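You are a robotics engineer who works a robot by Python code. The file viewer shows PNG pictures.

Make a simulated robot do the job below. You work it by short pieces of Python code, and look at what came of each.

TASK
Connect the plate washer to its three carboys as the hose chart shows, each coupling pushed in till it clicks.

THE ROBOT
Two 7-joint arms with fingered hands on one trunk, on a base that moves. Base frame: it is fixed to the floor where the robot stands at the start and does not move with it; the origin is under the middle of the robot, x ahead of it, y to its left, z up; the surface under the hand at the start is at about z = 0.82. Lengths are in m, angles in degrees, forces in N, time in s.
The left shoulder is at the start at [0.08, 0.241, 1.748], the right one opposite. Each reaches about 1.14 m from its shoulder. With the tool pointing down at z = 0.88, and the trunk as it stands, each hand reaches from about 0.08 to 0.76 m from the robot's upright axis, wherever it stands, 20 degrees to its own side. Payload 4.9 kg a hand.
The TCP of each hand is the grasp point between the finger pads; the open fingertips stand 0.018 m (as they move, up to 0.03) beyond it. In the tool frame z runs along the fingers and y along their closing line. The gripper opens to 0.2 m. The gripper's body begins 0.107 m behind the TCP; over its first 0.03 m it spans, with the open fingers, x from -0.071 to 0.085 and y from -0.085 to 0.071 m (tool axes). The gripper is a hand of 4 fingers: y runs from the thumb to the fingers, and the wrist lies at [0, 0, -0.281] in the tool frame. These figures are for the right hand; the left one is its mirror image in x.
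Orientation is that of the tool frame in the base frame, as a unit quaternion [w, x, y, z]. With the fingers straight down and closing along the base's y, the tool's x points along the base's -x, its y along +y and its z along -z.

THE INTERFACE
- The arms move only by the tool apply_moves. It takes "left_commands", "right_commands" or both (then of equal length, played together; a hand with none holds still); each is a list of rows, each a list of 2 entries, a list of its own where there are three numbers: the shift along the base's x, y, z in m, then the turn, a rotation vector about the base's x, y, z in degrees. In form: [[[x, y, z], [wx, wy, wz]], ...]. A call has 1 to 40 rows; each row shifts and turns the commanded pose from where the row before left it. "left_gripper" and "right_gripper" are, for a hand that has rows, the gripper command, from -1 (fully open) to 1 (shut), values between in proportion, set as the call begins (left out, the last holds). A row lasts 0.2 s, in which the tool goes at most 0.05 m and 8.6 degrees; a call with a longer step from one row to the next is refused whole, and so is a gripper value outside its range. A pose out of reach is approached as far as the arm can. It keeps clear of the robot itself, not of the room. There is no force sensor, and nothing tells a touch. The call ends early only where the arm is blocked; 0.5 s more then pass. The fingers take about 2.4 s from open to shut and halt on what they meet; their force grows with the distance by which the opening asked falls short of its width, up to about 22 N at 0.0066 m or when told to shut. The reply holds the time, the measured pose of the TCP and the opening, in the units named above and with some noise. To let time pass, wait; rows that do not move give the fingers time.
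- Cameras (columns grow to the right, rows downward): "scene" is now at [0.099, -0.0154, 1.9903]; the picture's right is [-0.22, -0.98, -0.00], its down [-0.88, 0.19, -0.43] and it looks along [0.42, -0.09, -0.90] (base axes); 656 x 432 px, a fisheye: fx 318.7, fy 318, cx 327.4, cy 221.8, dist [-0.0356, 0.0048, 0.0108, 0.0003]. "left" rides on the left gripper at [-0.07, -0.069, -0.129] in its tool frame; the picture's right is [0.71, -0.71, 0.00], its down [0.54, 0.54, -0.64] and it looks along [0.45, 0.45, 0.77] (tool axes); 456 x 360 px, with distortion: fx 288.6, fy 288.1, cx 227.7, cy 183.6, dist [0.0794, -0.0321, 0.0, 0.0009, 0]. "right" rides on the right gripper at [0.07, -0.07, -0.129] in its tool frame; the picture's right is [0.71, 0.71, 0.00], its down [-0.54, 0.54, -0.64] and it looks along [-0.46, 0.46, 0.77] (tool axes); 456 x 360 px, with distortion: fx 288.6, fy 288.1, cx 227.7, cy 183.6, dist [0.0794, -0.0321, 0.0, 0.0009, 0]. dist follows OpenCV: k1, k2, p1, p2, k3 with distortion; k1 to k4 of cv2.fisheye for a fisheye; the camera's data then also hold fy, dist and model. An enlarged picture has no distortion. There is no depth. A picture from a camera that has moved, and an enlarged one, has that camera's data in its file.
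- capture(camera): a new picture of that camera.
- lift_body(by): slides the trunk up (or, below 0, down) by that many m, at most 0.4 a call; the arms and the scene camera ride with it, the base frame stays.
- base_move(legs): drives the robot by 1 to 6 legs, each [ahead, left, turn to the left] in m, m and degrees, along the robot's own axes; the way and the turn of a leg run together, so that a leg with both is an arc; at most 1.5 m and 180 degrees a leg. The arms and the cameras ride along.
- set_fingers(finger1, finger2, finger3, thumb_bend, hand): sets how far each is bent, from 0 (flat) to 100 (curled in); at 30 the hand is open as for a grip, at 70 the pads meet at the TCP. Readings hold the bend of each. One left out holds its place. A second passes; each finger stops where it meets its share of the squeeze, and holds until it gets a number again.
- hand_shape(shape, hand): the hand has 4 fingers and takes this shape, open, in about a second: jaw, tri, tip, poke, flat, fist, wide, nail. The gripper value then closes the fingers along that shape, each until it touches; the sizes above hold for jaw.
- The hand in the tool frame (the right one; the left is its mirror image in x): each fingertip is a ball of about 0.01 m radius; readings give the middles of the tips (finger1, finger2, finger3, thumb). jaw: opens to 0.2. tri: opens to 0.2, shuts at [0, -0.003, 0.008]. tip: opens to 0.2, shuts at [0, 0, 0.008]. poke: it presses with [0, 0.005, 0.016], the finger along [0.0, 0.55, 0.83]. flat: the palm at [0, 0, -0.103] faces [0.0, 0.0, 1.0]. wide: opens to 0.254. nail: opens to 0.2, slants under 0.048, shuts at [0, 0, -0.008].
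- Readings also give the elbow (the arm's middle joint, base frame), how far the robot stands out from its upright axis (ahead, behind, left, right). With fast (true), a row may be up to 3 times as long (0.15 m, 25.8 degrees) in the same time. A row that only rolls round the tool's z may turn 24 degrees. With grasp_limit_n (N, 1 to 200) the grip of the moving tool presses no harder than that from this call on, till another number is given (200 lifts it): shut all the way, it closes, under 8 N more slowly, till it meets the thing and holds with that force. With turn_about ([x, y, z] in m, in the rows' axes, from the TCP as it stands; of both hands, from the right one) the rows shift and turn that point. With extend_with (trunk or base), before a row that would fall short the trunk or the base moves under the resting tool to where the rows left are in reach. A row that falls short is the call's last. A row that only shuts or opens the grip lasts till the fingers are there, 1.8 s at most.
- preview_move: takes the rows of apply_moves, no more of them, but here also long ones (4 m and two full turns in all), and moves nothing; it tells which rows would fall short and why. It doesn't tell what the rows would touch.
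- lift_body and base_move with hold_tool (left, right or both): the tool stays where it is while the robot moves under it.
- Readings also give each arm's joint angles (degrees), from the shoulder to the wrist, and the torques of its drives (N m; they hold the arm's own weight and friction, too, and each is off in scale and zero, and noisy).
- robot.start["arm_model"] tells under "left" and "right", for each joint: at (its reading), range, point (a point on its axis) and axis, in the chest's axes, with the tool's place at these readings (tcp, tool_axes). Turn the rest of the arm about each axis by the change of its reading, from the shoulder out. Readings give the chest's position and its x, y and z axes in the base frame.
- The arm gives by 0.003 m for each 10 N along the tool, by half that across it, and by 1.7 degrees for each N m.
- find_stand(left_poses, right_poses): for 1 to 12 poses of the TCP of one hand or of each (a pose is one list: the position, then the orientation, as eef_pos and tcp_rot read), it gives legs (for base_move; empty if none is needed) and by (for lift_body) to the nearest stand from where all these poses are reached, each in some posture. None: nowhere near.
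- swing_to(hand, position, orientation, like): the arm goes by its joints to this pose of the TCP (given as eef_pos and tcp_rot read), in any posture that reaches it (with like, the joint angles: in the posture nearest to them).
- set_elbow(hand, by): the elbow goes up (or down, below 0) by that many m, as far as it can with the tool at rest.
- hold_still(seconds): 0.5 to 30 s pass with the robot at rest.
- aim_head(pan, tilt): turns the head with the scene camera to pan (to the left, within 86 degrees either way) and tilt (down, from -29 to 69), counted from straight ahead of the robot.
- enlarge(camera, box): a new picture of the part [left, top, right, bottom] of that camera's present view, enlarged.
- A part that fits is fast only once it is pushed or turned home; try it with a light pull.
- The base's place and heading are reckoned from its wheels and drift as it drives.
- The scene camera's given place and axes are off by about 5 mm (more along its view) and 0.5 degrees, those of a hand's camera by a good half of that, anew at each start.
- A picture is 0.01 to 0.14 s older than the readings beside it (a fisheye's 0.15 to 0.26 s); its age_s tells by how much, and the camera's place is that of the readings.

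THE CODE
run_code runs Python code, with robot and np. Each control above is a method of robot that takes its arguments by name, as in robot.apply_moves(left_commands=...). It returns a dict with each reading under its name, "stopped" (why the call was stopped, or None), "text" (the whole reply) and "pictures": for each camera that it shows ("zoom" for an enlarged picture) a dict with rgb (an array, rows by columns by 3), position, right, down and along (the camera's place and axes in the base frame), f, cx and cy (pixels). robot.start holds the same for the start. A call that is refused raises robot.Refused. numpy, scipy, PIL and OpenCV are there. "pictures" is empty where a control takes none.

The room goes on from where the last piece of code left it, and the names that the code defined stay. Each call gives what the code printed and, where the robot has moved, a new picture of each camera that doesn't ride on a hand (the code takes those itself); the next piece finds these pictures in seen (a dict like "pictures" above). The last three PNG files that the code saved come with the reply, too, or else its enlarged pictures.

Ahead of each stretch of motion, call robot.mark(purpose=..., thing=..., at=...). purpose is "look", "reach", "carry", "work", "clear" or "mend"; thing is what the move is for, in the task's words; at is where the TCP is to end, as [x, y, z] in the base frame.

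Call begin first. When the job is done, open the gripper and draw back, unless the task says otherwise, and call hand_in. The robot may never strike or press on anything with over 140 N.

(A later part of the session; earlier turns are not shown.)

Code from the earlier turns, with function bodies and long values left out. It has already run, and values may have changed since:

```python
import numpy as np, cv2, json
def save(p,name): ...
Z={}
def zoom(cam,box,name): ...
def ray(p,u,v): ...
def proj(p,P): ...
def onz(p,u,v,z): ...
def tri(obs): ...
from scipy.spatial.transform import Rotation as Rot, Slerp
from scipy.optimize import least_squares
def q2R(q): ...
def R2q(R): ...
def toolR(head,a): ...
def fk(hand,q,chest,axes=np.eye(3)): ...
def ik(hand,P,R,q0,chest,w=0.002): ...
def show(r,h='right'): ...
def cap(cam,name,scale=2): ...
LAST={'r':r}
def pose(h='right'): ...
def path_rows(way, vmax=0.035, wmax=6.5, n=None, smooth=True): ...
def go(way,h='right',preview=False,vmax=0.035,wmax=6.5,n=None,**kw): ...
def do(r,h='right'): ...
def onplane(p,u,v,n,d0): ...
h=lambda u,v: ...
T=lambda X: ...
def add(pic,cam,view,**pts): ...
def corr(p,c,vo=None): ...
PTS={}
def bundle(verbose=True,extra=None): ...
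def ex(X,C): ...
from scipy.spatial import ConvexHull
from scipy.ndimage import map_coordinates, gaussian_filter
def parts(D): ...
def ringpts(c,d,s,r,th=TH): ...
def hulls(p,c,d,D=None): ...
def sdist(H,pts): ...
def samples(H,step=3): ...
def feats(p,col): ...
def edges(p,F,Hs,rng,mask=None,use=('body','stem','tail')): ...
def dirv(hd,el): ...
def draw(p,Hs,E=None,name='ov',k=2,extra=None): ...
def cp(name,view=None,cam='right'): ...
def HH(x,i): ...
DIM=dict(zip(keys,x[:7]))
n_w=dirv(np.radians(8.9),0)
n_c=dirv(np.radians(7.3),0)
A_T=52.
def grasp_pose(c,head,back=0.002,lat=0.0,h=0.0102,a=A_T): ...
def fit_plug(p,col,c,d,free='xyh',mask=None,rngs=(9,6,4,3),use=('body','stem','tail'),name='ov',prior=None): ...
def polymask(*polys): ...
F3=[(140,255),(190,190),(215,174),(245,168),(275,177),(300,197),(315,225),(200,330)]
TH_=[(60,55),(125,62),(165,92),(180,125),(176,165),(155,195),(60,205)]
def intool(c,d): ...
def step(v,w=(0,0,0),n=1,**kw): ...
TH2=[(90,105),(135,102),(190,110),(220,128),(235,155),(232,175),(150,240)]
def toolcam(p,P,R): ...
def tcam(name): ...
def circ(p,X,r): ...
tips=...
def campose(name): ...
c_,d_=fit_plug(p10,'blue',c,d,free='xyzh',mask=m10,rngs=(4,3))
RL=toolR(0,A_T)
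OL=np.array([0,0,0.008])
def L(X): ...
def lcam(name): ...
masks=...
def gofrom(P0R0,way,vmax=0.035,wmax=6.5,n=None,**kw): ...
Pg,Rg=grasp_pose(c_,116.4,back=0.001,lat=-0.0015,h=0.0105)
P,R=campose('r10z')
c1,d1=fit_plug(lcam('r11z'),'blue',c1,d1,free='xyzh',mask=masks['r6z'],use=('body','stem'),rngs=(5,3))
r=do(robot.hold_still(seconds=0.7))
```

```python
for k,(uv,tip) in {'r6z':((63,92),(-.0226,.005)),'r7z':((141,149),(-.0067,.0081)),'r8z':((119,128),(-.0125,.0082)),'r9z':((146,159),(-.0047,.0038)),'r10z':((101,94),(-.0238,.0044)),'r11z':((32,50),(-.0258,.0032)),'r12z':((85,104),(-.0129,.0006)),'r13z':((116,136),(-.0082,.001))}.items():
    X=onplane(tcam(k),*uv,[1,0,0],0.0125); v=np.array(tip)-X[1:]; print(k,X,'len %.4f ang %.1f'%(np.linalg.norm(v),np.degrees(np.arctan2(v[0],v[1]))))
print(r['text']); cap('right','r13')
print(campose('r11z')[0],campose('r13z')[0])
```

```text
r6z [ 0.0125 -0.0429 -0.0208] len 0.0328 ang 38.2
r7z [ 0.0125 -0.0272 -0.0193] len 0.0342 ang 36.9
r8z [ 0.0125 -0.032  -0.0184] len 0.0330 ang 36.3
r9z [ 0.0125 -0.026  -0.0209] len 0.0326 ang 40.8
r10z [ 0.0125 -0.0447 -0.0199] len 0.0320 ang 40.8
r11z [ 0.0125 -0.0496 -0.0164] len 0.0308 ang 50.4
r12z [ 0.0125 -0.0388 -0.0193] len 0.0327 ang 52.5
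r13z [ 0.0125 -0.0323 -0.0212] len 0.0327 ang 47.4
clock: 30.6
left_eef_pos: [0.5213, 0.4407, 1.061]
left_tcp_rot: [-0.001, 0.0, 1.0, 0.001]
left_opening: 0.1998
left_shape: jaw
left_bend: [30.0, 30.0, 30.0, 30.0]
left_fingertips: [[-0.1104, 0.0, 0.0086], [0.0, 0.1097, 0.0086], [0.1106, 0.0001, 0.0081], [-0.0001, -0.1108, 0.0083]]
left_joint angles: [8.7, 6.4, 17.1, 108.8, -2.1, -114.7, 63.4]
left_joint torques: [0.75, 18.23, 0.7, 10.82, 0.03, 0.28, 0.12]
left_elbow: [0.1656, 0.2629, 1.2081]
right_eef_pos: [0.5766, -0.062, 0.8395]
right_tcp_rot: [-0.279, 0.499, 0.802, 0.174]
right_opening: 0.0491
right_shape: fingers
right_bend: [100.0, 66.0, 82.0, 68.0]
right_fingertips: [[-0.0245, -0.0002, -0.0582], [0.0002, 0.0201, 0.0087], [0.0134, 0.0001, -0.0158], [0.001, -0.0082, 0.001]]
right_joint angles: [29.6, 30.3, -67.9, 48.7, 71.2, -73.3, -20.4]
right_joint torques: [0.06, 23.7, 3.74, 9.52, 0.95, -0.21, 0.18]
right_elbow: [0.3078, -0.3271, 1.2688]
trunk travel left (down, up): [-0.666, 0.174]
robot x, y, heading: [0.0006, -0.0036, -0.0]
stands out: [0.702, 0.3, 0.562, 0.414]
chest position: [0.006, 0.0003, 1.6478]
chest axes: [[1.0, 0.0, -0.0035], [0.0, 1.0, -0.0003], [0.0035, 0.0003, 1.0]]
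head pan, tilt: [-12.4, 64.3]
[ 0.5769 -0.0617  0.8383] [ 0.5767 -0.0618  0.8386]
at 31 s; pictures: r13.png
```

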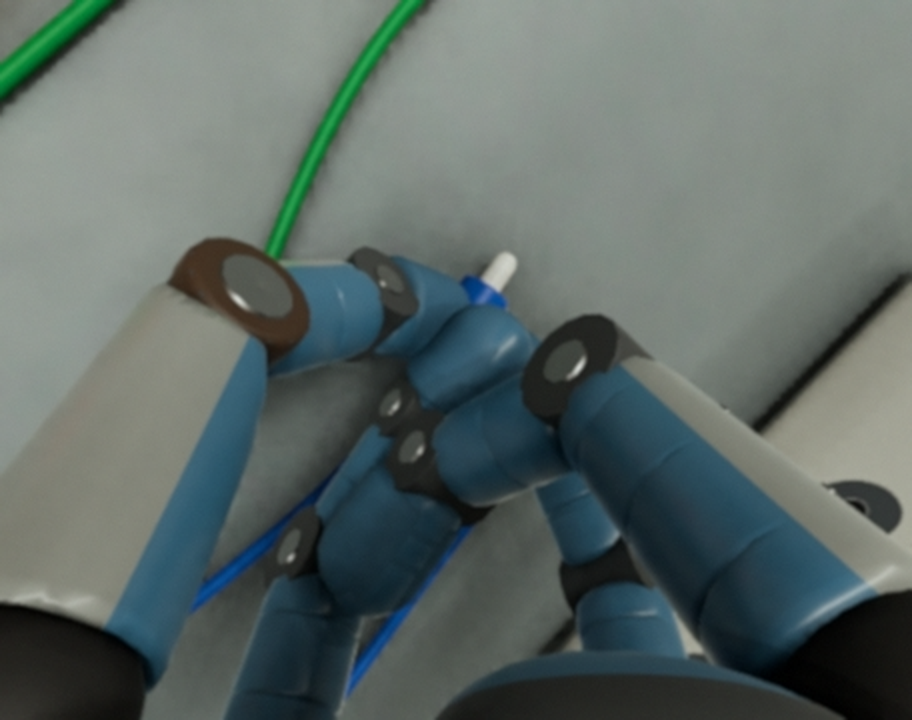

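```python
def fs(r): print('t',r['clock'],r['right_bend'],'f2',L(r['right_fingertips'][1]),'th',L(r['right_fingertips'][3]),'f3',L(r['right_fingertips'][2]),'TCP',r['right_eef_pos'],'tau',r['right_joint torques'],r['stopped'] or '')
def do(r,h='right'):
    LAST['r']=r; fs(r); return r
r=do(robot.set_fingers(finger2=63,thumb_bend=60,hand='right'))
zoom('right',[130,70,300,240],'r14z')
r=do(robot.hold_still(seconds=1.0))
zoom('right',[130,70,300,240],'r15z')
```

```text
t 31.9 [100.0, 64.0, 82.0, 70.0] f2 [ 0.0007 -0.0242  0.0001] th [-0.0019  0.0173  0.0028] f3 [-0.0041 -0.0001  0.027 ] TCP [0.5766, -0.0617, 0.8391] tau [-0.08, 23.7, 4.24, 9.98, 1.02, -0.41, 0.16] 
t 32.9 [100.0, 63.0, 82.0, 71.0] f2 [ 0.0008 -0.027  -0.0004] th [-0.0012  0.0275  0.0009] f3 [-0.0041 -0.0001  0.027 ] TCP [0.5767, -0.0618, 0.8392] tau [-0.21, 23.65, 4.41, 9.13, 1.16, -0.32, 0.19]
at 33 s; pictures: scene, r14z.png, r15z.png
```

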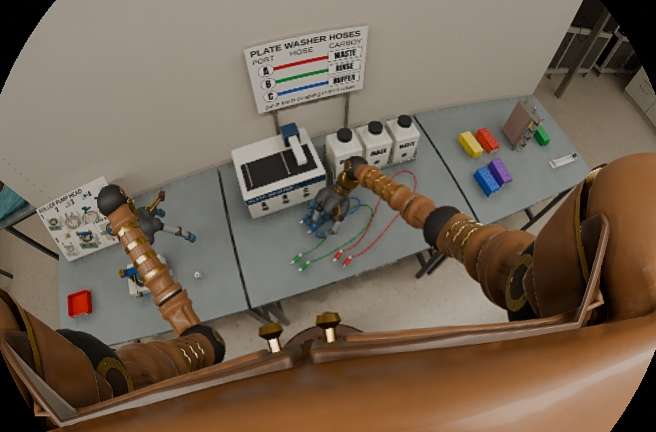

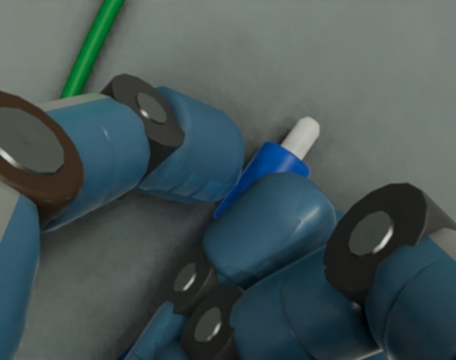

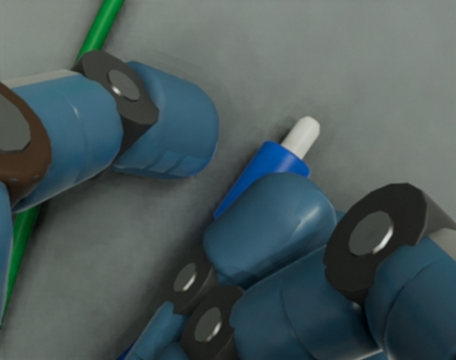

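```python
mk=polymask([(200,235),(235,195),(270,172),(305,180),(335,210),(230,330)],[(120,60),(190,75),(225,115),(215,170),(120,180)])
def look(name):
    zoom('right',[130,70,300,240],name)
    return fit_plug(lcam(name),'blue',c1,d1,free='xyh',mask=mk,use=('body','stem'),rngs=(12,8,4,3),name=None)
c1=np.array([0,-.003,-.002]); d1=dirv(0,0)
c1,d1=look('r16z'); print(campose('r16z')[0])
for i in range(2):
    r=step([0,0,-0.002]); c1,d1=look('r17z%d'%i); print(campose('r17z%d'%i)[0])
```

```text
fit [ 0.0009 -0.0034 -0.002 ] head -1.3 el 0.0 med 0.27 n 75
[ 0.5768 -0.0618  0.8384]
t 33.6 [100.0, 63.0, 82.0, 61.0] f2 [ 0.0012 -0.0262 -0.0002] th [-0.0001  0.0325  0.0003] f3 [-0.0041 -0.0001  0.027 ] TCP [0.5761, -0.0625, 0.8392] tau [0.3, 21.77, 3.58, 8.26, 0.42, -0.56, 0.16] 
fit [ 0.0012 -0.0037 -0.002 ] head -1.3 el 0.0 med 0.26 n 74
[ 0.5765 -0.062   0.8368]
t 34.3 [100.0, 64.0, 82.0, 61.0] f2 [ 0.0015 -0.0246  0.0014] th [-0.0014  0.0301  0.0022] f3 [-0.0041 -0.0001  0.027 ] TCP [0.5768, -0.0619, 0.837] tau [-0.58, 21.9, 2.84, 7.45, 0.44, -0.49, 0.21] 
fit [ 0.0022 -0.0042 -0.002 ] head -1.4 el 0.0 med 0.25 n 75
[ 0.5774 -0.0625  0.836 ]
at 34 s; pictures: scene, r16z.png, r17z0.png, r17z1.png
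```

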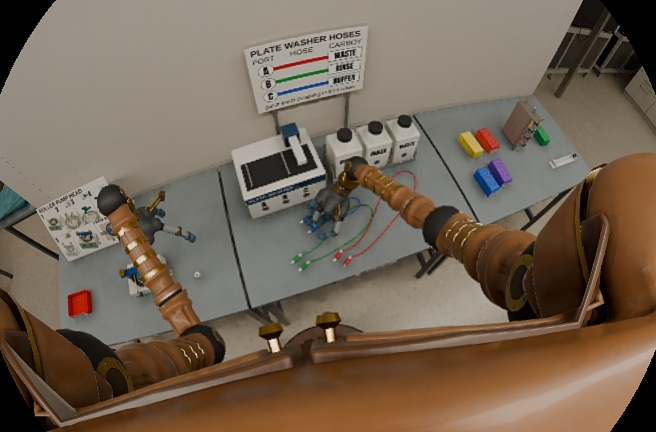

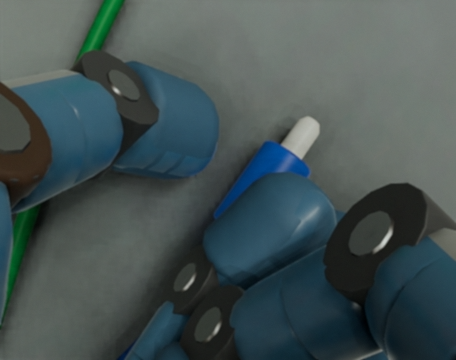

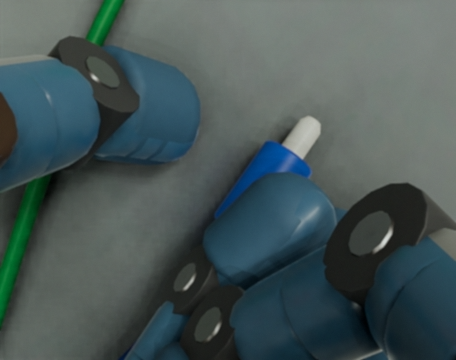

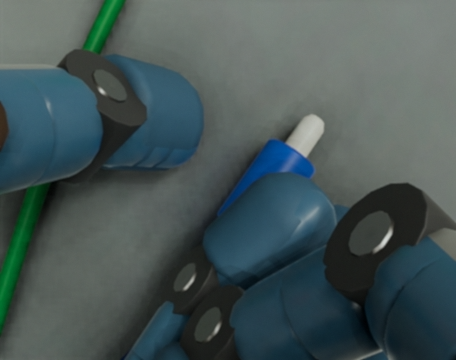

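```python
r=step([0,0,0],grasp_limit_n=10)
r=do(robot.set_fingers(thumb_bend=67,hand='right'))
c1,d1=look('r18z')
r=do(robot.hold_still(seconds=0.5)); zoom('right',[130,70,300,240],'r19z')
```

```text
t 34.9 [100.0, 64.0, 82.0, 61.0] f2 [ 0.0028 -0.0253  0.0026] th [-0.0028  0.0291  0.0033] f3 [-0.0041 -0.0001  0.027 ] TCP [0.5769, -0.0619, 0.8368] tau [-0.21, 21.31, 2.8, 8.28, 0.5, -0.58, 0.21] 
t 36.2 [100.0, 64.0, 82.0, 68.0] f2 [ 0.0013 -0.0254  0.0008] th [-0.0008  0.0205  0.0007] f3 [-0.0041 -0.0001  0.027 ] TCP [0.5765, -0.0631, 0.8373] tau [0.02, 21.64, 3.22, 7.51, -0.06, 0.75, 0.07] 
fit [ 0.002  -0.0047 -0.002 ] head -1.9 el 0.0 med 0.25 n 69
t 36.7 [100.0, 64.0, 82.0, 68.0] f2 [ 0.0013 -0.0254  0.0008] th [-0.0008  0.0205  0.0007] f3 [-0.0041 -0.0001  0.027 ] TCP [0.5765, -0.063, 0.8373] tau [-0.06, 21.65, 3.53, 7.35, 0.05, 0.68, 0.07]
at 37 s; pictures: scene, r18z.png, r19z.png
```

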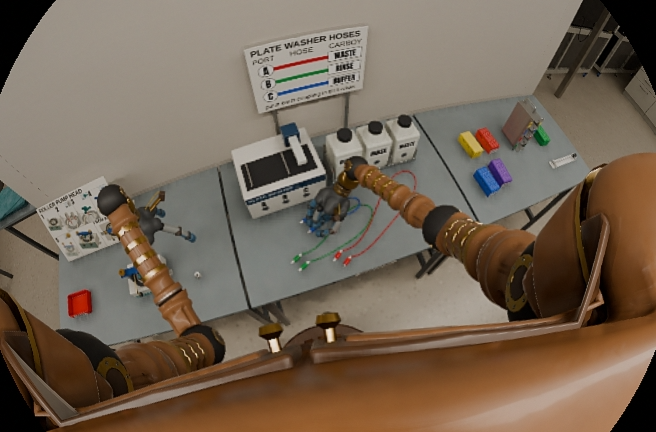

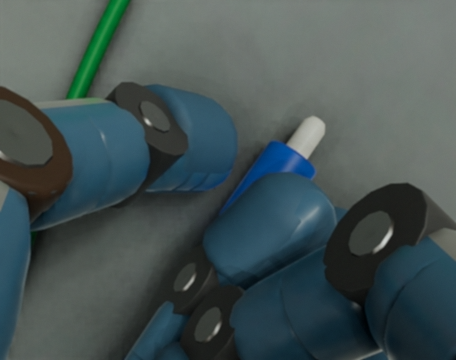

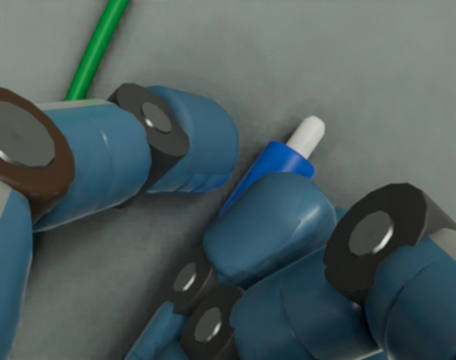

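```python
r=do(robot.set_fingers(finger2=69.5,thumb_bend=69.5,hand='right'))
zoom('right',[130,70,300,240],'r20z')
r=do(robot.hold_still(seconds=0.5)); zoom('right',[170,90,300,220],'r21z'); zoom('scene',[290,200,345,255],'s21')
```

```text
t 37.9 [100.0, 65.0, 82.0, 71.0] f2 [ 0.0016 -0.0225  0.001 ] th [-0.0034  0.0038  0.0048] f3 [-0.0041 -0.0001  0.027 ] TCP [0.5775, -0.0632, 0.8377] tau [-0.68, 22.79, 3.5, 7.92, 0.58, 0.19, 0.15] 
t 38.5 [100.0, 65.0, 82.0, 70.0] f2 [ 0.0011 -0.0217  0.0011] th [-0.0029  0.0108  0.0042] f3 [-0.0041 -0.0001  0.027 ] TCP [0.5786, -0.0614, 0.8368] tau [0.08, 21.58, 3.17, 7.56, 0.53, -0.52, 0.16]
at 39 s; pictures: scene, r20z.png, r21z.png, s21.png
```

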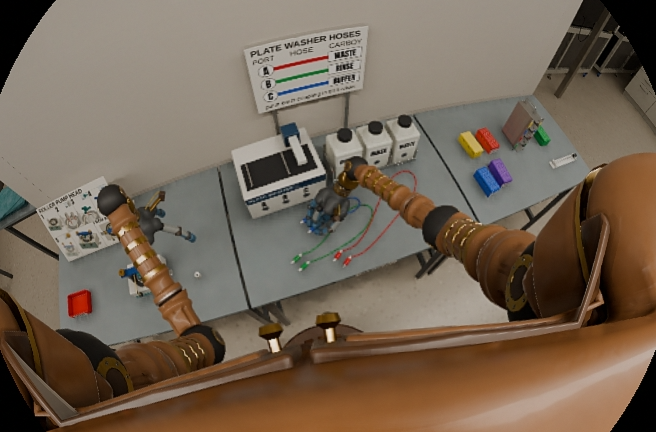

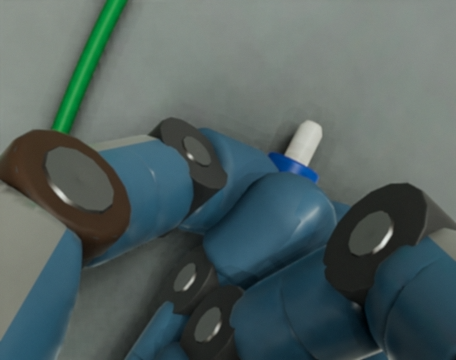

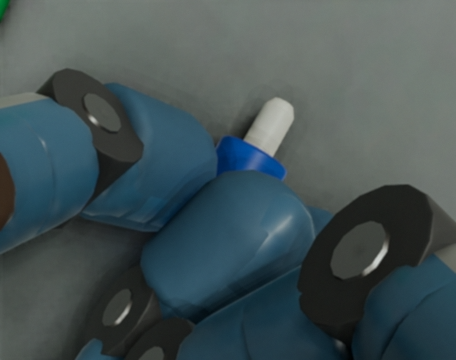

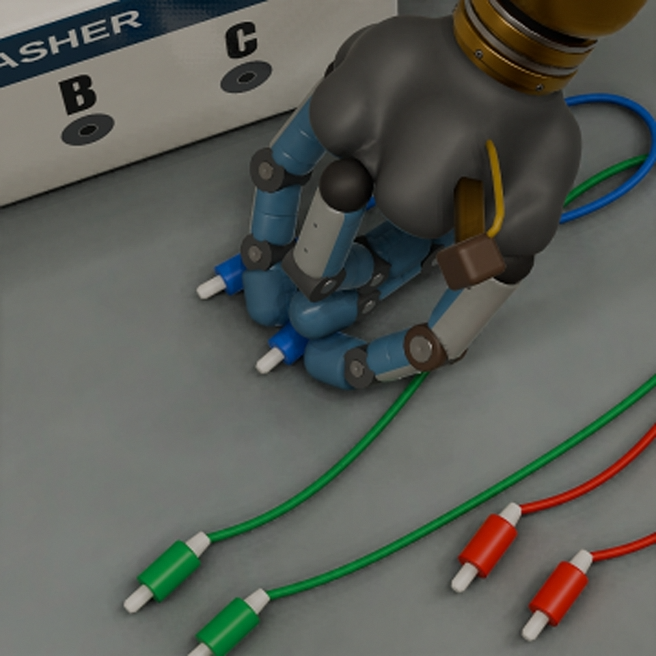

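```python
m20=polymask([(200,235),(235,195),(270,172),(305,180),(335,210),(230,330)],[(170,120),(210,125),(250,138),(272,155),(278,175),(200,240)])
c2,d2=fit_plug(lcam('r20z'),'blue',[0,-.0045,-.002],dirv(.05,0),free='xyh',mask=m20,use=('body','stem'),rngs=(12,8,4),name=None)
c2,d2=fit_plug(lcam('r20z'),'blue',c2,d2,free='xyzhe',mask=m20,use=('body','stem'),rngs=(4,3),name='ova')
m21=polymask(F3,[(75,75),(130,88),(180,105),(210,130),(219,160),(215,180),(150,240)])
c2,d2=fit_plug(lcam('r21z'),'blue',[.002,-.004,-.002],dirv(.0,0),free='xyh',mask=m21,use=('body','stem'),rngs=(12,8,4),name=None)
c2,d2=fit_plug(lcam('r21z'),'blue',c2,d2,free='xyzhe',mask=m21,use=('body','stem'),rngs=(4,3),name='ovb')
r=do(robot.hold_still(seconds=0.5))
```

```text
fit [ 0.0007 -0.0087 -0.002 ] head 8.5 el 0.0 med 0.28 n 45
fit [ 0.0005 -0.0083 -0.0011] head 8.1 el -1.1 med 0.34 n 43
fit [ 0.0011 -0.0061 -0.002 ] head 4.5 el 0.0 med 0.33 n 59
fit [ 0.0003 -0.0049  0.0005] head 4.1 el -1.5 med 0.31 n 61
t 39.0 [100.0, 65.0, 82.0, 70.0] f2 [ 0.0022 -0.0228  0.0019] th [-0.0042  0.0057  0.0057] f3 [-0.0041 -0.0001  0.027 ] TCP [0.5781, -0.0618, 0.8369] tau [-0.12, 21.8, 3.58, 8.24, 0.67, -0.25, 0.16]
at 39 s; pictures: scene, ova.png, ovb.png
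```

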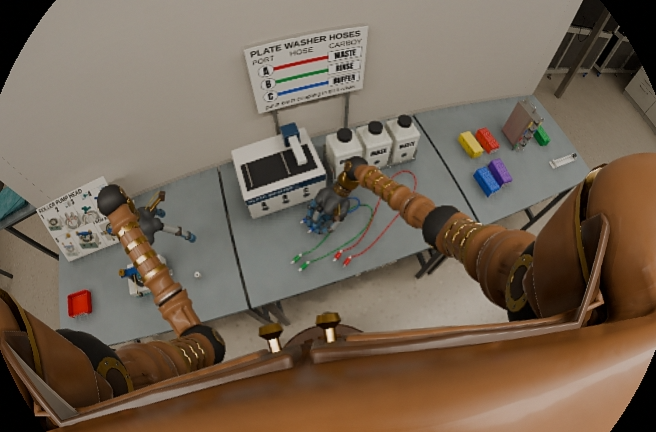

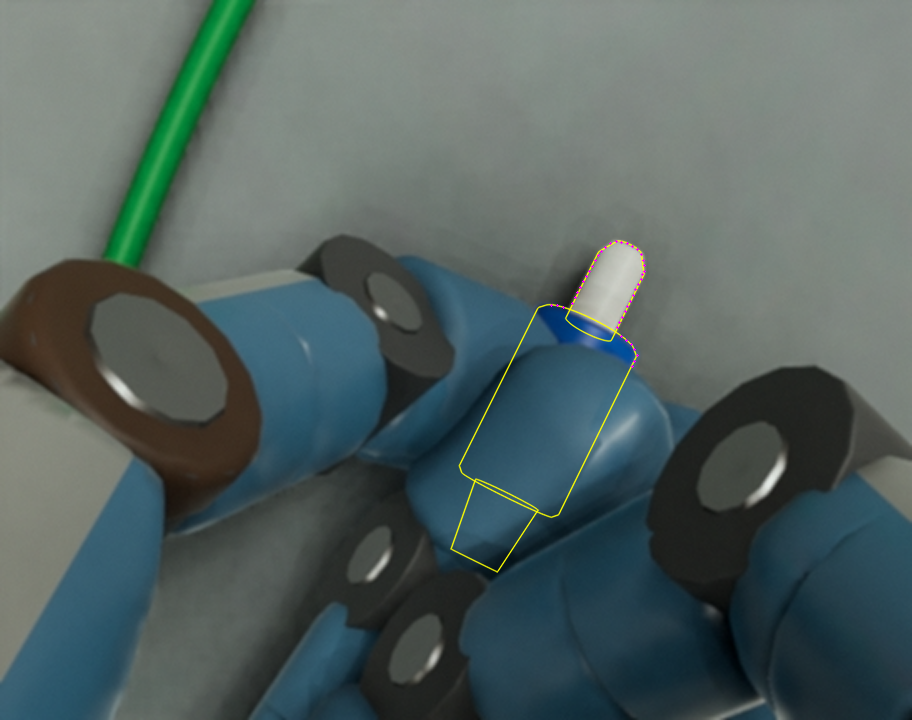

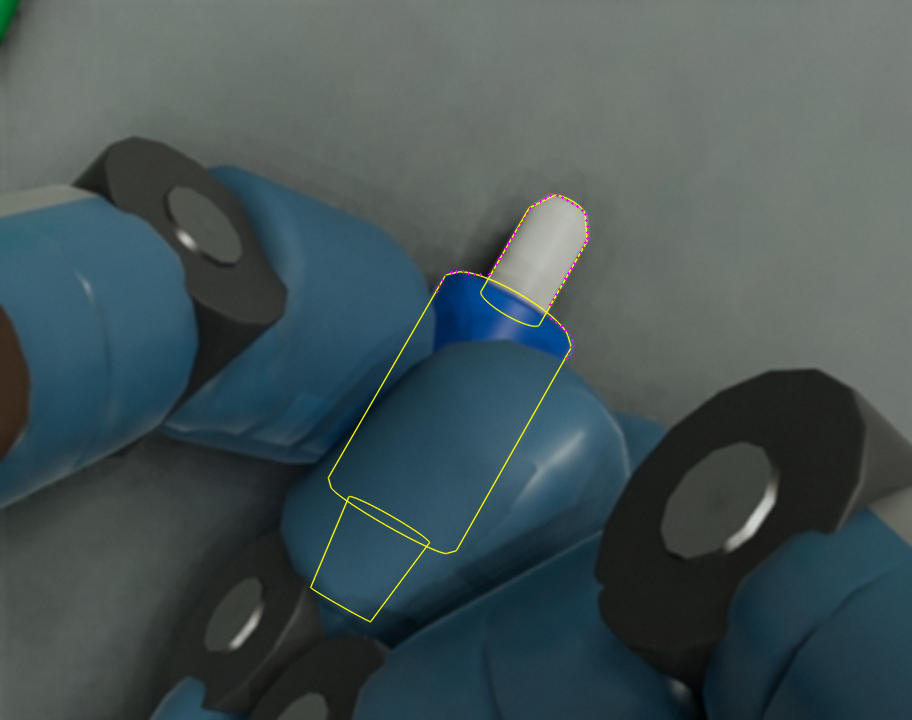

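```python
r=do(robot.set_fingers(thumb_bend=64,hand='right'))
c1,d1=look('r22z')
r=do(robot.set_fingers(finger2=69,hand='right'))
c1,d1=look('r23z')
```

```text
t 40.4 [100.0, 65.0, 82.0, 64.0] f2 [ 0.0029 -0.0233  0.0024] th [-0.0021  0.0202  0.0035] f3 [-0.0041 -0.0001  0.027 ] TCP [0.5769, -0.062, 0.8361] tau [-0.41, 22.23, 3.42, 8.39, 0.77, -0.56, 0.16] 
fit [ 0.0009 -0.0061 -0.002 ] head 2.9 el 0.0 med 0.25 n 57
t 41.4 [100.0, 67.0, 82.0, 64.0] f2 [ 0.0023 -0.0193  0.0021] th [-0.0027  0.0205  0.0022] f3 [-0.0041 -0.0001  0.027 ] TCP [0.577, -0.0613, 0.8365] tau [0.42, 22.22, 3.05, 7.59, 0.24, -0.65, 0.22] 
fit [ 0.0007 -0.0025 -0.002 ] head 2.5 el 0.0 med 0.29 n 75
at 41 s; pictures: scene, r22z.png, r23z.png
```

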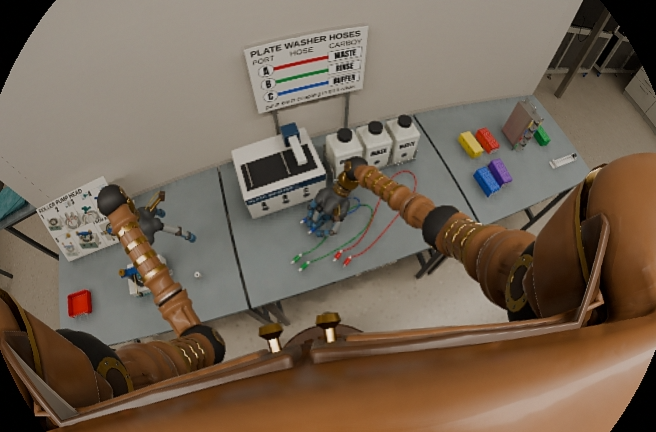

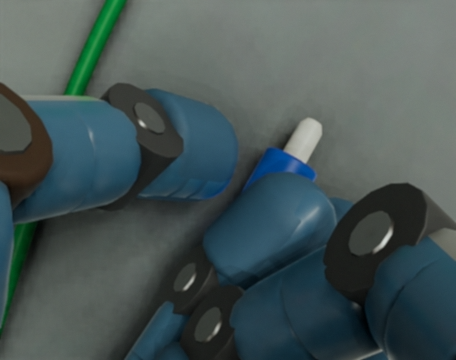

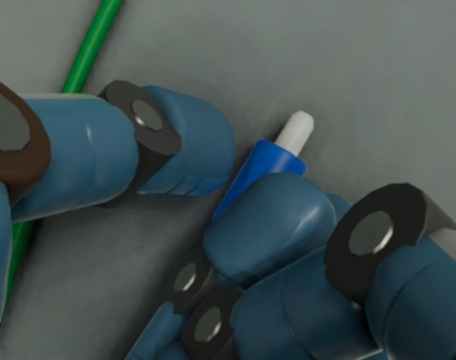

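```python
r=do(robot.set_fingers(finger2=75,thumb_bend=75,hand='right'))
zoom('right',[170,90,300,220],'r24z')
for i in range(3): r=do(robot.hold_still(seconds=0.5))
zoom('right',[170,90,300,220],'r25z')
```

```text
t 42.4 [100.0, 67.0, 82.0, 70.0] f2 [ 0.0006 -0.0177  0.0006] th [-0.0004  0.0146  0.0006] f3 [-0.0041 -0.0001  0.027 ] TCP [0.5766, -0.0617, 0.8394] tau [-0.18, 21.63, 3.06, 6.71, -0.24, 0.56, 0.11] 
t 42.9 [100.0, 67.0, 82.0, 70.0] f2 [ 0.0008 -0.0161  0.0005] th [-0.0004  0.0146  0.0006] f3 [-0.0041 -0.0001  0.027 ] TCP [0.5767, -0.0617, 0.8394] tau [0.2, 21.29, 2.8, 7.12, -0.19, 0.59, 0.14] 
t 43.4 [100.0, 67.0, 82.0, 70.0] f2 [ 0.0008 -0.0161  0.0005] th [-0.0004  0.0146  0.0006] f3 [-0.0041 -0.0001  0.027 ] TCP [0.5767, -0.0617, 0.8394] tau [0.23, 21.91, 3.52, 7.38, -0.1, 0.55, 0.13] 
t 43.9 [100.0, 67.0, 82.0, 70.0] f2 [ 0.0008 -0.0161  0.0005] th [-0.0004  0.0146  0.0006] f3 [-0.0041 -0.0001  0.027 ] TCP [0.5767, -0.0617, 0.8394] tau [-0.22, 21.78, 3.22, 7.51, -0.14, 0.59, 0.12]
at 44 s; pictures: scene, r24z.png, r25z.png
```

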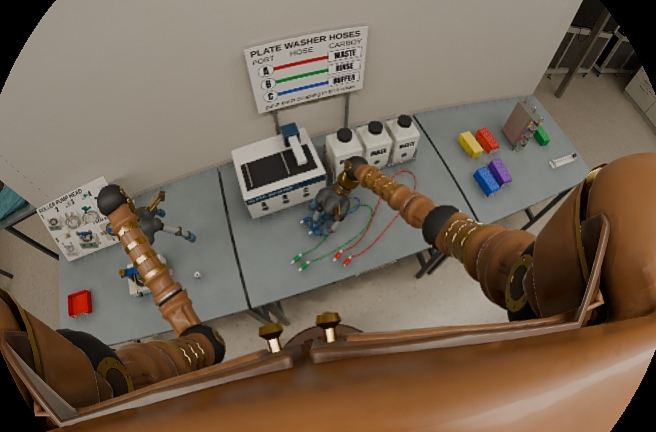

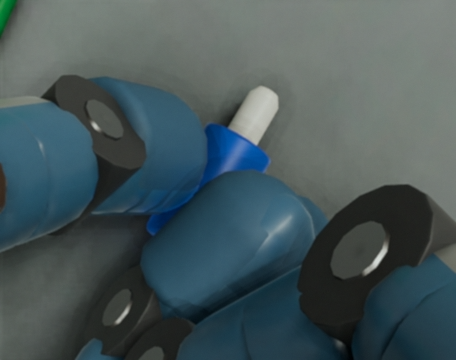

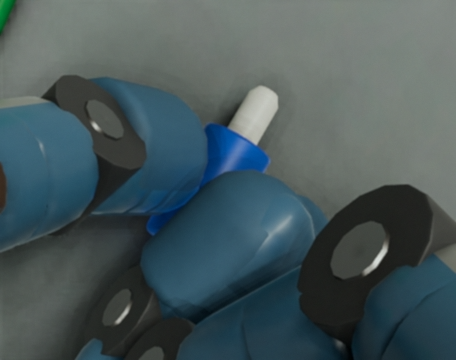

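```python
robot.mark(purpose='carry',thing='blue hose coupling to the BUFFER carboy',at=[0.76,-0.234,0.88])
rows=[[[0,0,z],[0,0,0]] for z in (0.003,0.005,0.008,0.008,0.008,0.006)]
r=do(robot.apply_moves(right_commands=rows))
zoom('right',[170,90,300,220],'r26z'); zoom('scene',[290,190,355,255],'s26')
```

```text
t 45.5 [100.0, 66.0, 82.0, 70.0] f2 [-0.0006 -0.017  -0.0029] th [0.0002 0.0127 0.0003] f3 [-0.0041 -0.0001  0.027 ] TCP [0.5753, -0.0622, 0.8725] tau [-0.86, 22.69, 5.37, 10.17, 1.37, -0.31, 0.14]
at 46 s; pictures: scene, r26z.png, s26.png
```

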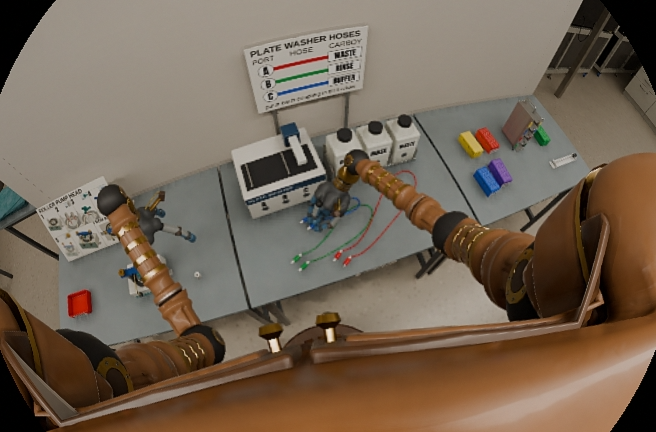

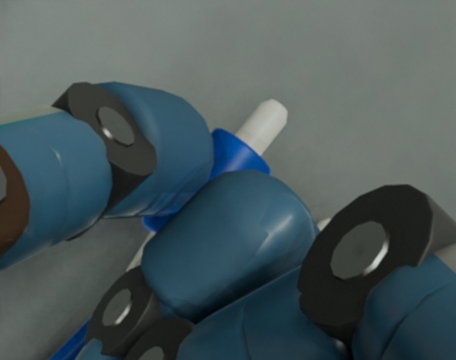

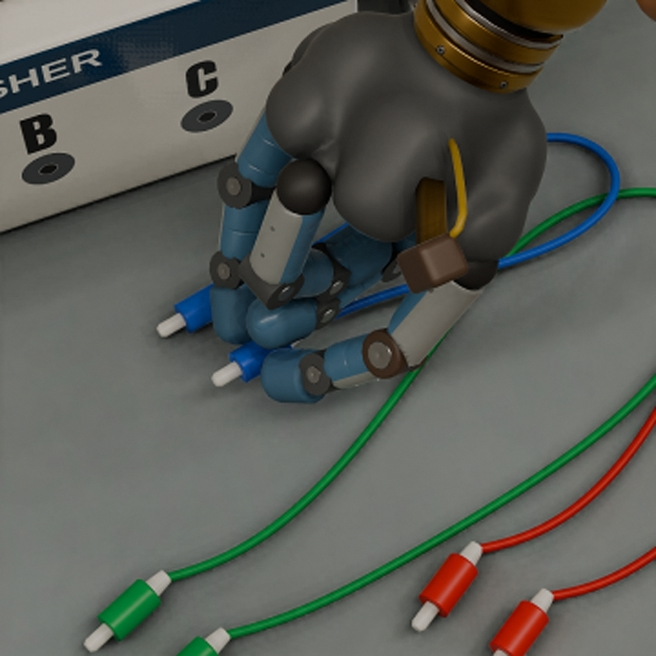

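```python
zoom('right',[205,110,285,190],'r27z')
def fitw(name,col,c,d,mask,ov='ov'):
    c,d=fit_plug(lcam(name),col,c,d,free='xyh',mask=mask,use=('body','stem'),rngs=(20,14,8),name=None)
    return fit_plug(lcam(name),col,c,d,free='xyzhe',mask=mask,use=('body','stem'),rngs=(6,4,3),name=ov)
def remap(poly,src,dst):
    a,b=Z[src],Z[dst]; return [((u-a['cx'])/a['f']*b['f']+b['cx'],(v-a['cy'])/a['f']*b['f']+b['cy']) for u,v in poly]
TH26=[(75,85),(130,86),(175,98),(203,118),(215,145),(212,175),(185,205),(150,217),(100,217)]
cH,dH=fitw('r26z','blue',[0,-.002,-.003],dirv(-.1,0),polymask(F3,TH26),'ova')
cH,dH=fitw('r27z','blue',cH,dH,polymask(remap(F3,'r26z','r27z'),remap(TH26,'r26z','r27z')),'ovb')
```

```text
fit [-0.     -0.0019 -0.003 ] head -4.4 el 0.0 med 0.50 n 58
fit [ 0.0003 -0.0024 -0.0045] head -3.8 el 2.5 med 0.28 n 58
fit [ 0.0003 -0.0024 -0.0045] head -3.7 el 2.5 med 0.30 n 99
fit [ 0.0002 -0.0022 -0.0042] head -3.7 el 2.6 med 0.25 n 97
at 46 s; pictures: r27z.png, ova.png, ovb.png
```

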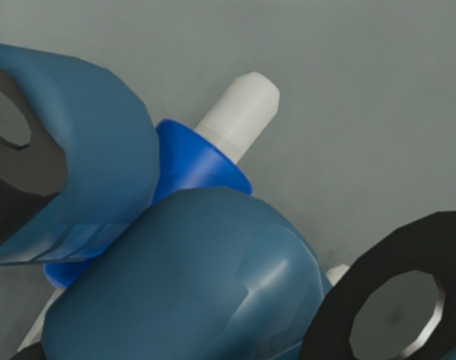

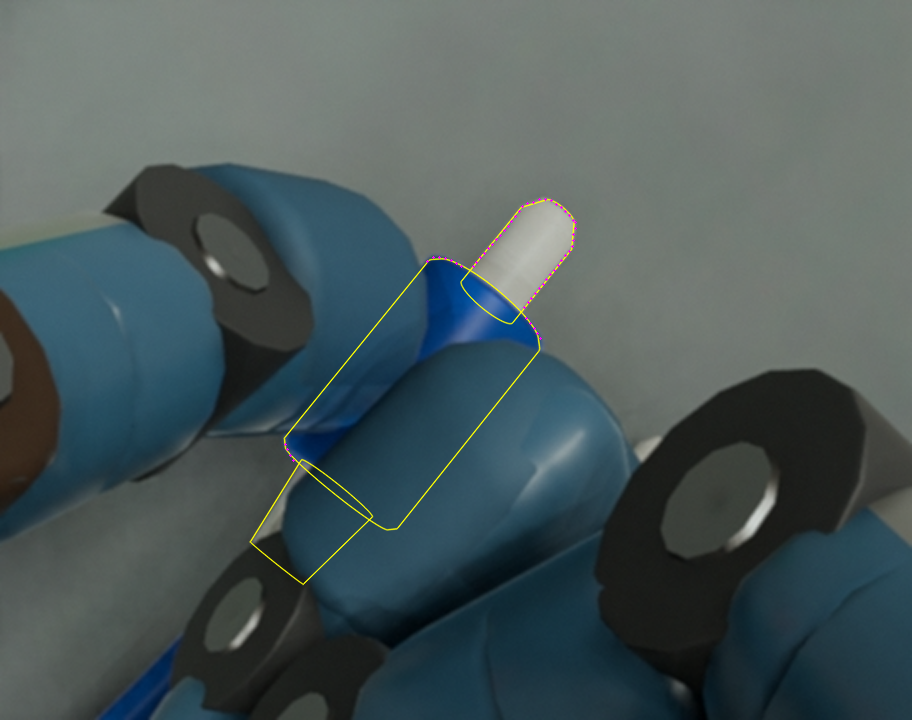

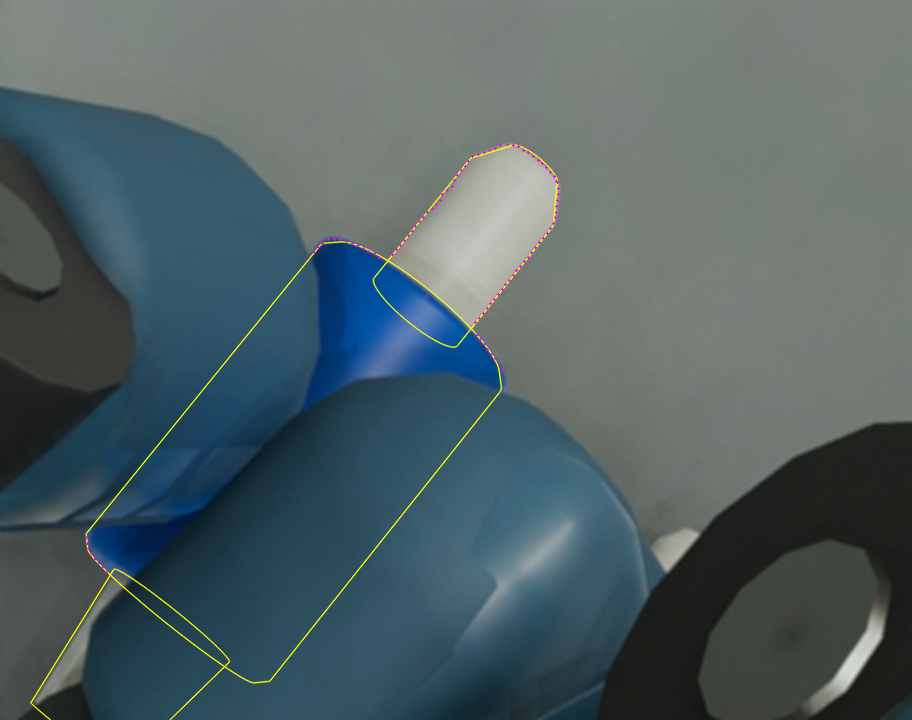

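```python
def ring_edges(p,C,n,Rr,rng,mask=None,sign=1):
    uv=proj(p,ringpts(C,n,0,Rr,np.linspace(0,2*np.pi,120,endpoint=False))); H=uv[ConvexHull(uv).vertices]
    pts,nn=samples(H,2); I=gaussian_filter(np.asarray(p['rgb']).astype(float)[...,0],.7); hh,ww=I.shape
    ok=(pts[:,0]>3)&(pts[:,1]>3)&(pts[:,0]<ww-4)&(pts[:,1]<hh-4)
    if mask is not None: ok&=mask(pts)
    pts,nn=pts[ok],nn[ok]; t=np.arange(-rng,rng+.01,.125); X=pts[:,None]+nn[:,None]*t[None,:,None]
    V=map_coordinates(I,[X[...,1],X[...,0]],order=3,mode='nearest'); g=sign*(V[:,12:]-V[:,:-12]); j=g.argmax(1)
    good=(g.max(1)>12)&(j>0)&(j<g.shape[1]-1); return (pts+nn*t[6:-6][j][:,None])[good]
def ring_h(p,C,n,Rr):
    uv=proj(p,ringpts(C,n,0,Rr,np.linspace(0,2*np.pi,120,endpoint=False))); return uv[ConvexHull(uv).vertices]
RR=0.015
def fit_ring(p,C,n,mask=None,Rr=None,rngs=(12,8,4,3),name='ov',freeN=False):
    Rr=Rr or RR; x=np.r_[C,0.]; 
    nf=lambda x:Rot.from_rotvec([0,0,x[3]*50]).apply(n) if freeN else n
    for rng in rngs:
        E=ring_edges(p,x[:3],nf(x),Rr,rng,mask)
        s=least_squares(lambda x:np.r_[sdist(ring_h(p,x[:3],nf(x),Rr),E),x[3]*1e-2],x,x_scale=1e-4,loss='soft_l1',f_scale=.4,max_nfev=25); x=s.x
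    print('ring',x[:3],'dhead %.2f'%np.degrees(x[3]*50),'med %.2f n %d'%(np.median(np.abs(s.fun)),len(E)),'range %.4f'%np.linalg.norm(x[:3]-p['position']))
    if name: draw(p,[ring_h(p,x[:3],nf(x),Rr),ring_h(p,x[:3],nf(x),0.004)],[E],name)
    return x[:3]
for pic,view,cam,k,n in [('r3_C','r3','right','C',n_w),('r4_AB','r4','right','A',n_w),('r2_A','r2','right','A',n_w),('s_carb','s0','scene','RIN',n_c),('s_carb','s0','scene','BUF',n_c),('s_wash','s0','scene','B',n_w)]:
    p=cp(pic,view,cam); X=fit_ring(p,PTS[k],n,rngs=(6,4,3),name='ov_'+pic if pic in('r3_C','r4_AB') else None)
    print('   ',k,'radius if at bundle point: %.5f'%(RR*np.linalg.norm(PTS[k]-p['position'])/np.linalg.norm(X-p['position'])))
```

```text
ring [ 0.7266 -0.0419  0.8373] dhead 0.00 med 0.12 n 92 range 0.3658
    C radius if at bundle point: 0.01308
ring [0.6944 0.1362 0.8544] dhead 0.00 med 0.12 n 132 range 0.3325
    A radius if at bundle point: 0.01313
ring [0.6994 0.1418 0.8202] dhead 0.00 med 0.01 n 62 range 0.5186
    A radius if at bundle point: 0.01299
ring [ 0.8933 -0.4032  0.7095] dhead 0.00 med 0.11 n 52 range 1.5616
    RIN radius if at bundle point: 0.01308
ring [ 0.873  -0.2629  0.7141] dhead 0.00 med 0.11 n 53 range 1.5182
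    BUF radius if at bundle point: 0.01312
ring [0.7708 0.0317 0.7136] dhead 0.00 med 0.12 n 62 range 1.4483
    B radius if at bundle point: 0.01313
at 46 s; pictures: ov_r3_C.png, ov_r4_AB.png
```

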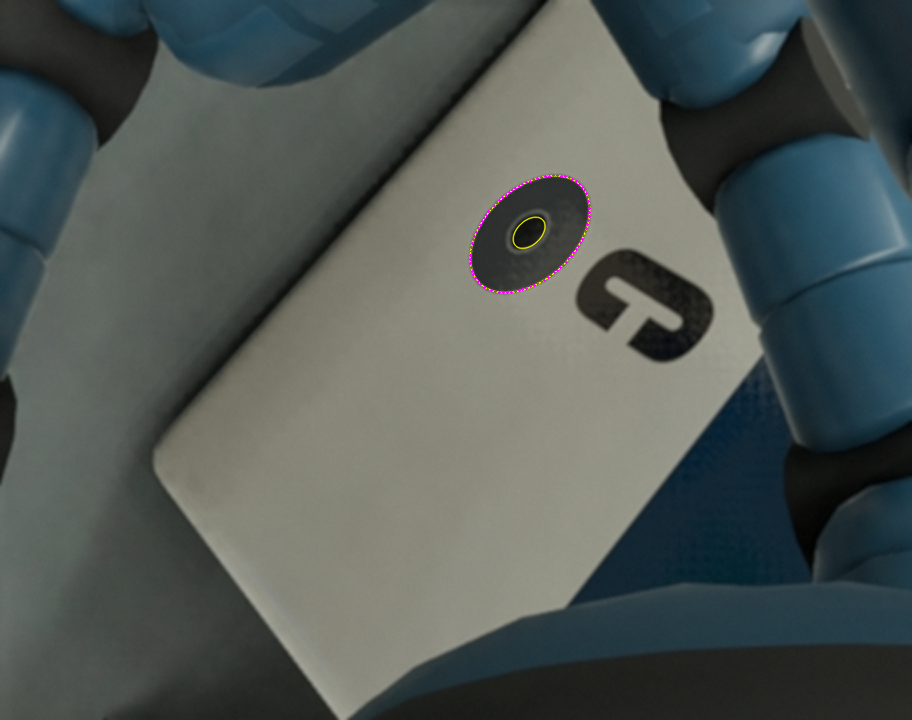

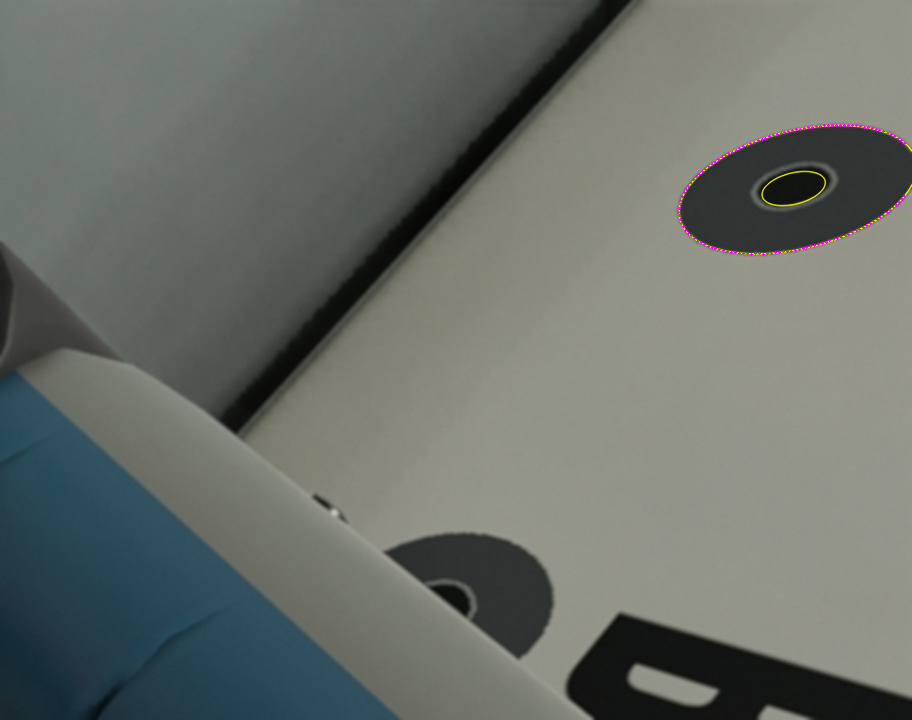

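```python
RR=0.0131
LTIP=DIM['Lb']/2+DIM['Ls']
def frame(d):
    x=d/np.linalg.norm(d); y=np.cross([0,0,1.],x); y/=np.linalg.norm(y); return np.stack([x,y,np.cross(x,y)],1)
def ins_pose(S,n,cH,dH,gap):
    # TCP pose that puts the held coupling on the socket's axis with its tip `gap` before the face
    W=frame(n)@frame(dH).T          # level frame -> base
    O=S-n*(gap+LTIP)-W@cH; R=W@RL
    return O-R@OL,R
Pi,Ri=ins_pose(PTS['BUF'],n_c,cH,dH,0.035)
robot.mark(purpose='carry',thing='blue hose coupling to the BUFFER carboy',at=ins_pose(PTS['BUF'],n_c,cH,dH,-0.013)[0].tolist())
way=[(np.array([0.60,-0.17,0.895]),toolR(65,53)),(np.array([0.66,-0.24,0.888]),toolR(22,54)),(Pi,Ri)]
print(go(way,preview=True,vmax=0.025,wmax=6))
```

```text
every row is in reach
right fingertips at the last pose, as now bent (base frame): [[0.658, -0.248, 0.918], [0.718, -0.254, 0.876], [0.712, -0.238, 0.906], [0.713, -0.224, 0.879]]
at 46 s; pictures: scene
```

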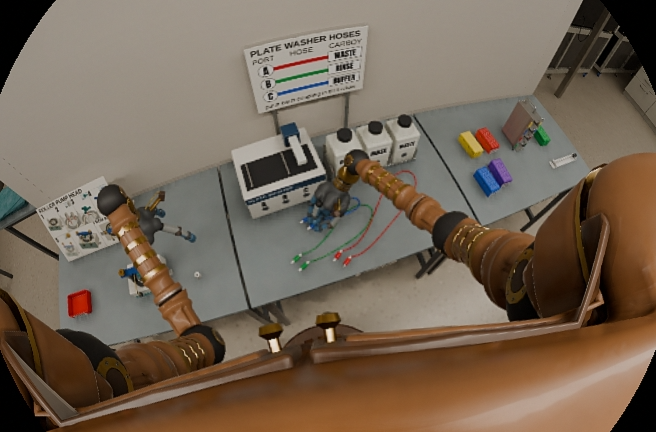

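```python
r=go(way,vmax=0.025,wmax=6); show(r)
cap('right','r28'); zoom('right',[205,60,335,190],'r28z'); zoom('scene',[280,140,420,280],'s28')
```

```text
t 50.3 stopped None pos [0.7103, -0.2366, 0.8866] rot [-0.03, 0.948, 0.091, 0.303] bend [100.0, 69.0, 82.0, 70.0] open 0.0551
 tips [[-0.0245, -0.0002, -0.0582], [-0.0021, 0.0128, 0.0077], [0.0134, 0.0001, -0.0158], [0.0002, -0.0099, 0.0074]]
 q [71.1, 9.4, -78.4, 80.8, 13.5, -47.4, 83.1] tau [0.46, 9.97, 1.67, 14.47, 0.2, 1.27, 0.1] chest [0.0051, 0.0014, 1.6486]
t 50.3 stopped None pos [0.7103, -0.2366, 0.8866] rot [-0.03, 0.948, 0.091, 0.303] bend [100.0, 69.0, 82.0, 70.0] open 0.0551
 tips [[-0.0245, -0.0002, -0.0582], [-0.0021, 0.0128, 0.0077], [0.0134, 0.0001, -0.0158], [0.0002, -0.0099, 0.0074]]
 q [71.1, 9.4, -78.4, 80.8, 13.5, -47.4, 83.1] tau [0.46, 9.97, 1.67, 14.47, 0.2, 1.27, 0.1] chest [0.0051, 0.0014, 1.6486]
at 50 s; pictures: scene, r28.png, r28z.png, s28.png
```

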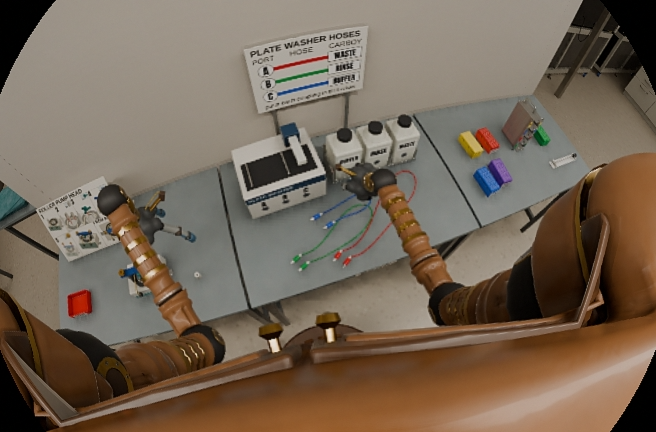

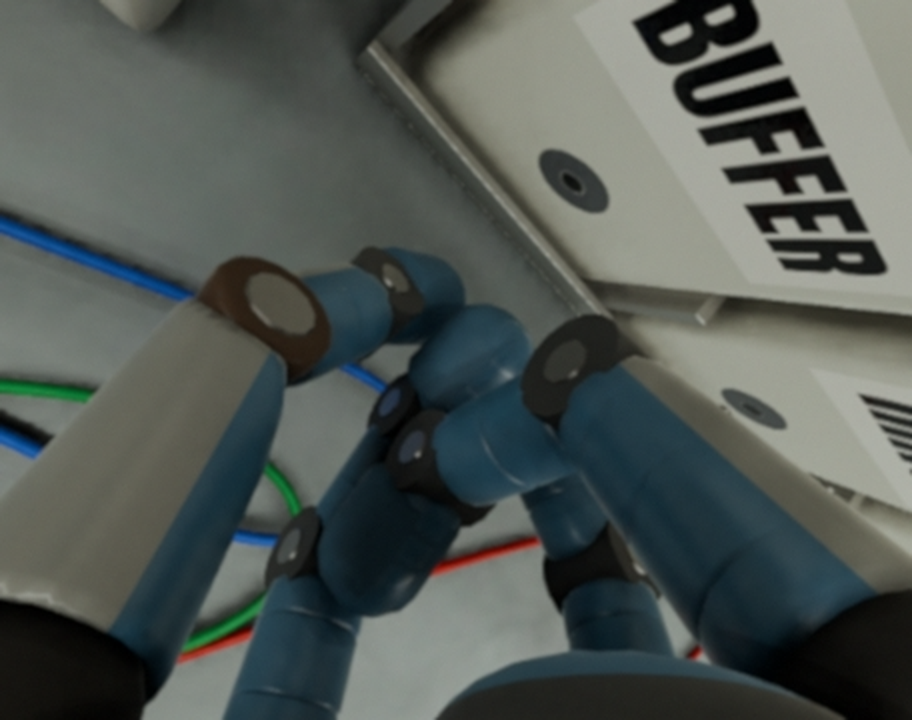

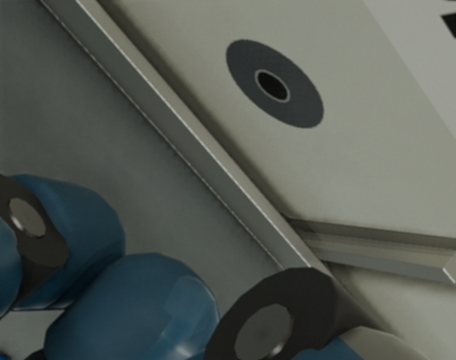

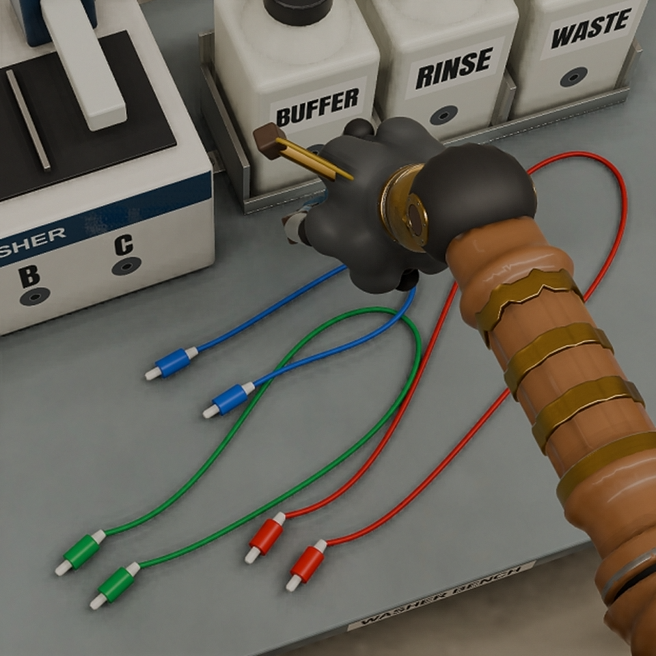

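```python
p=cp('r28z'); XB=fit_ring(p,PTS['BUF'],n_c,rngs=(12,8,4,3)); XB2=fit_ring(p,XB,n_c,rngs=(3,3),freeN=True,name=None); print(PTS['BUF'])
add('r28z','right','r28',BUF=tuple(proj(p,XB)))
zoom('scene',[300,195,350,245],'s28b')
s=cp('s28b','s3','scene'); s28=cp('s28','s3','scene')
for n,(a,b) in dict(b1=((146,378),(197,350)),b2=((204,416),(254,385))).items():
    A_,B_=onz(s28,*a,.8285),onz(s28,*b,.8285); d=(A_-B_)/np.linalg.norm(A_-B_)
    print(n,end=' '); globals()['c'+n],globals()['d'+n]=fit_plug(s,'blue',A_-d*LTIP,d,rngs=(6,4,3),name='ov'+n)
```

```text
ring [ 0.7431 -0.2117  0.9302] dhead 0.00 med 0.58 n 16 range 0.1257
ring [ 0.7206 -0.2044  0.9743] dhead 22.07 med 0.52 n 20 range 0.0771
[ 0.776  -0.2318  0.8743]
b1 fit [ 0.6244 -0.0748  0.8285] head 109.7 el 0.0 med 0.49 n 77
b2 fit [ 0.5811 -0.1149  0.8285] head 113.0 el 0.0 med 0.47 n 78
at 50 s; pictures: s28b.png, ovb1.png, ovb2.png
```

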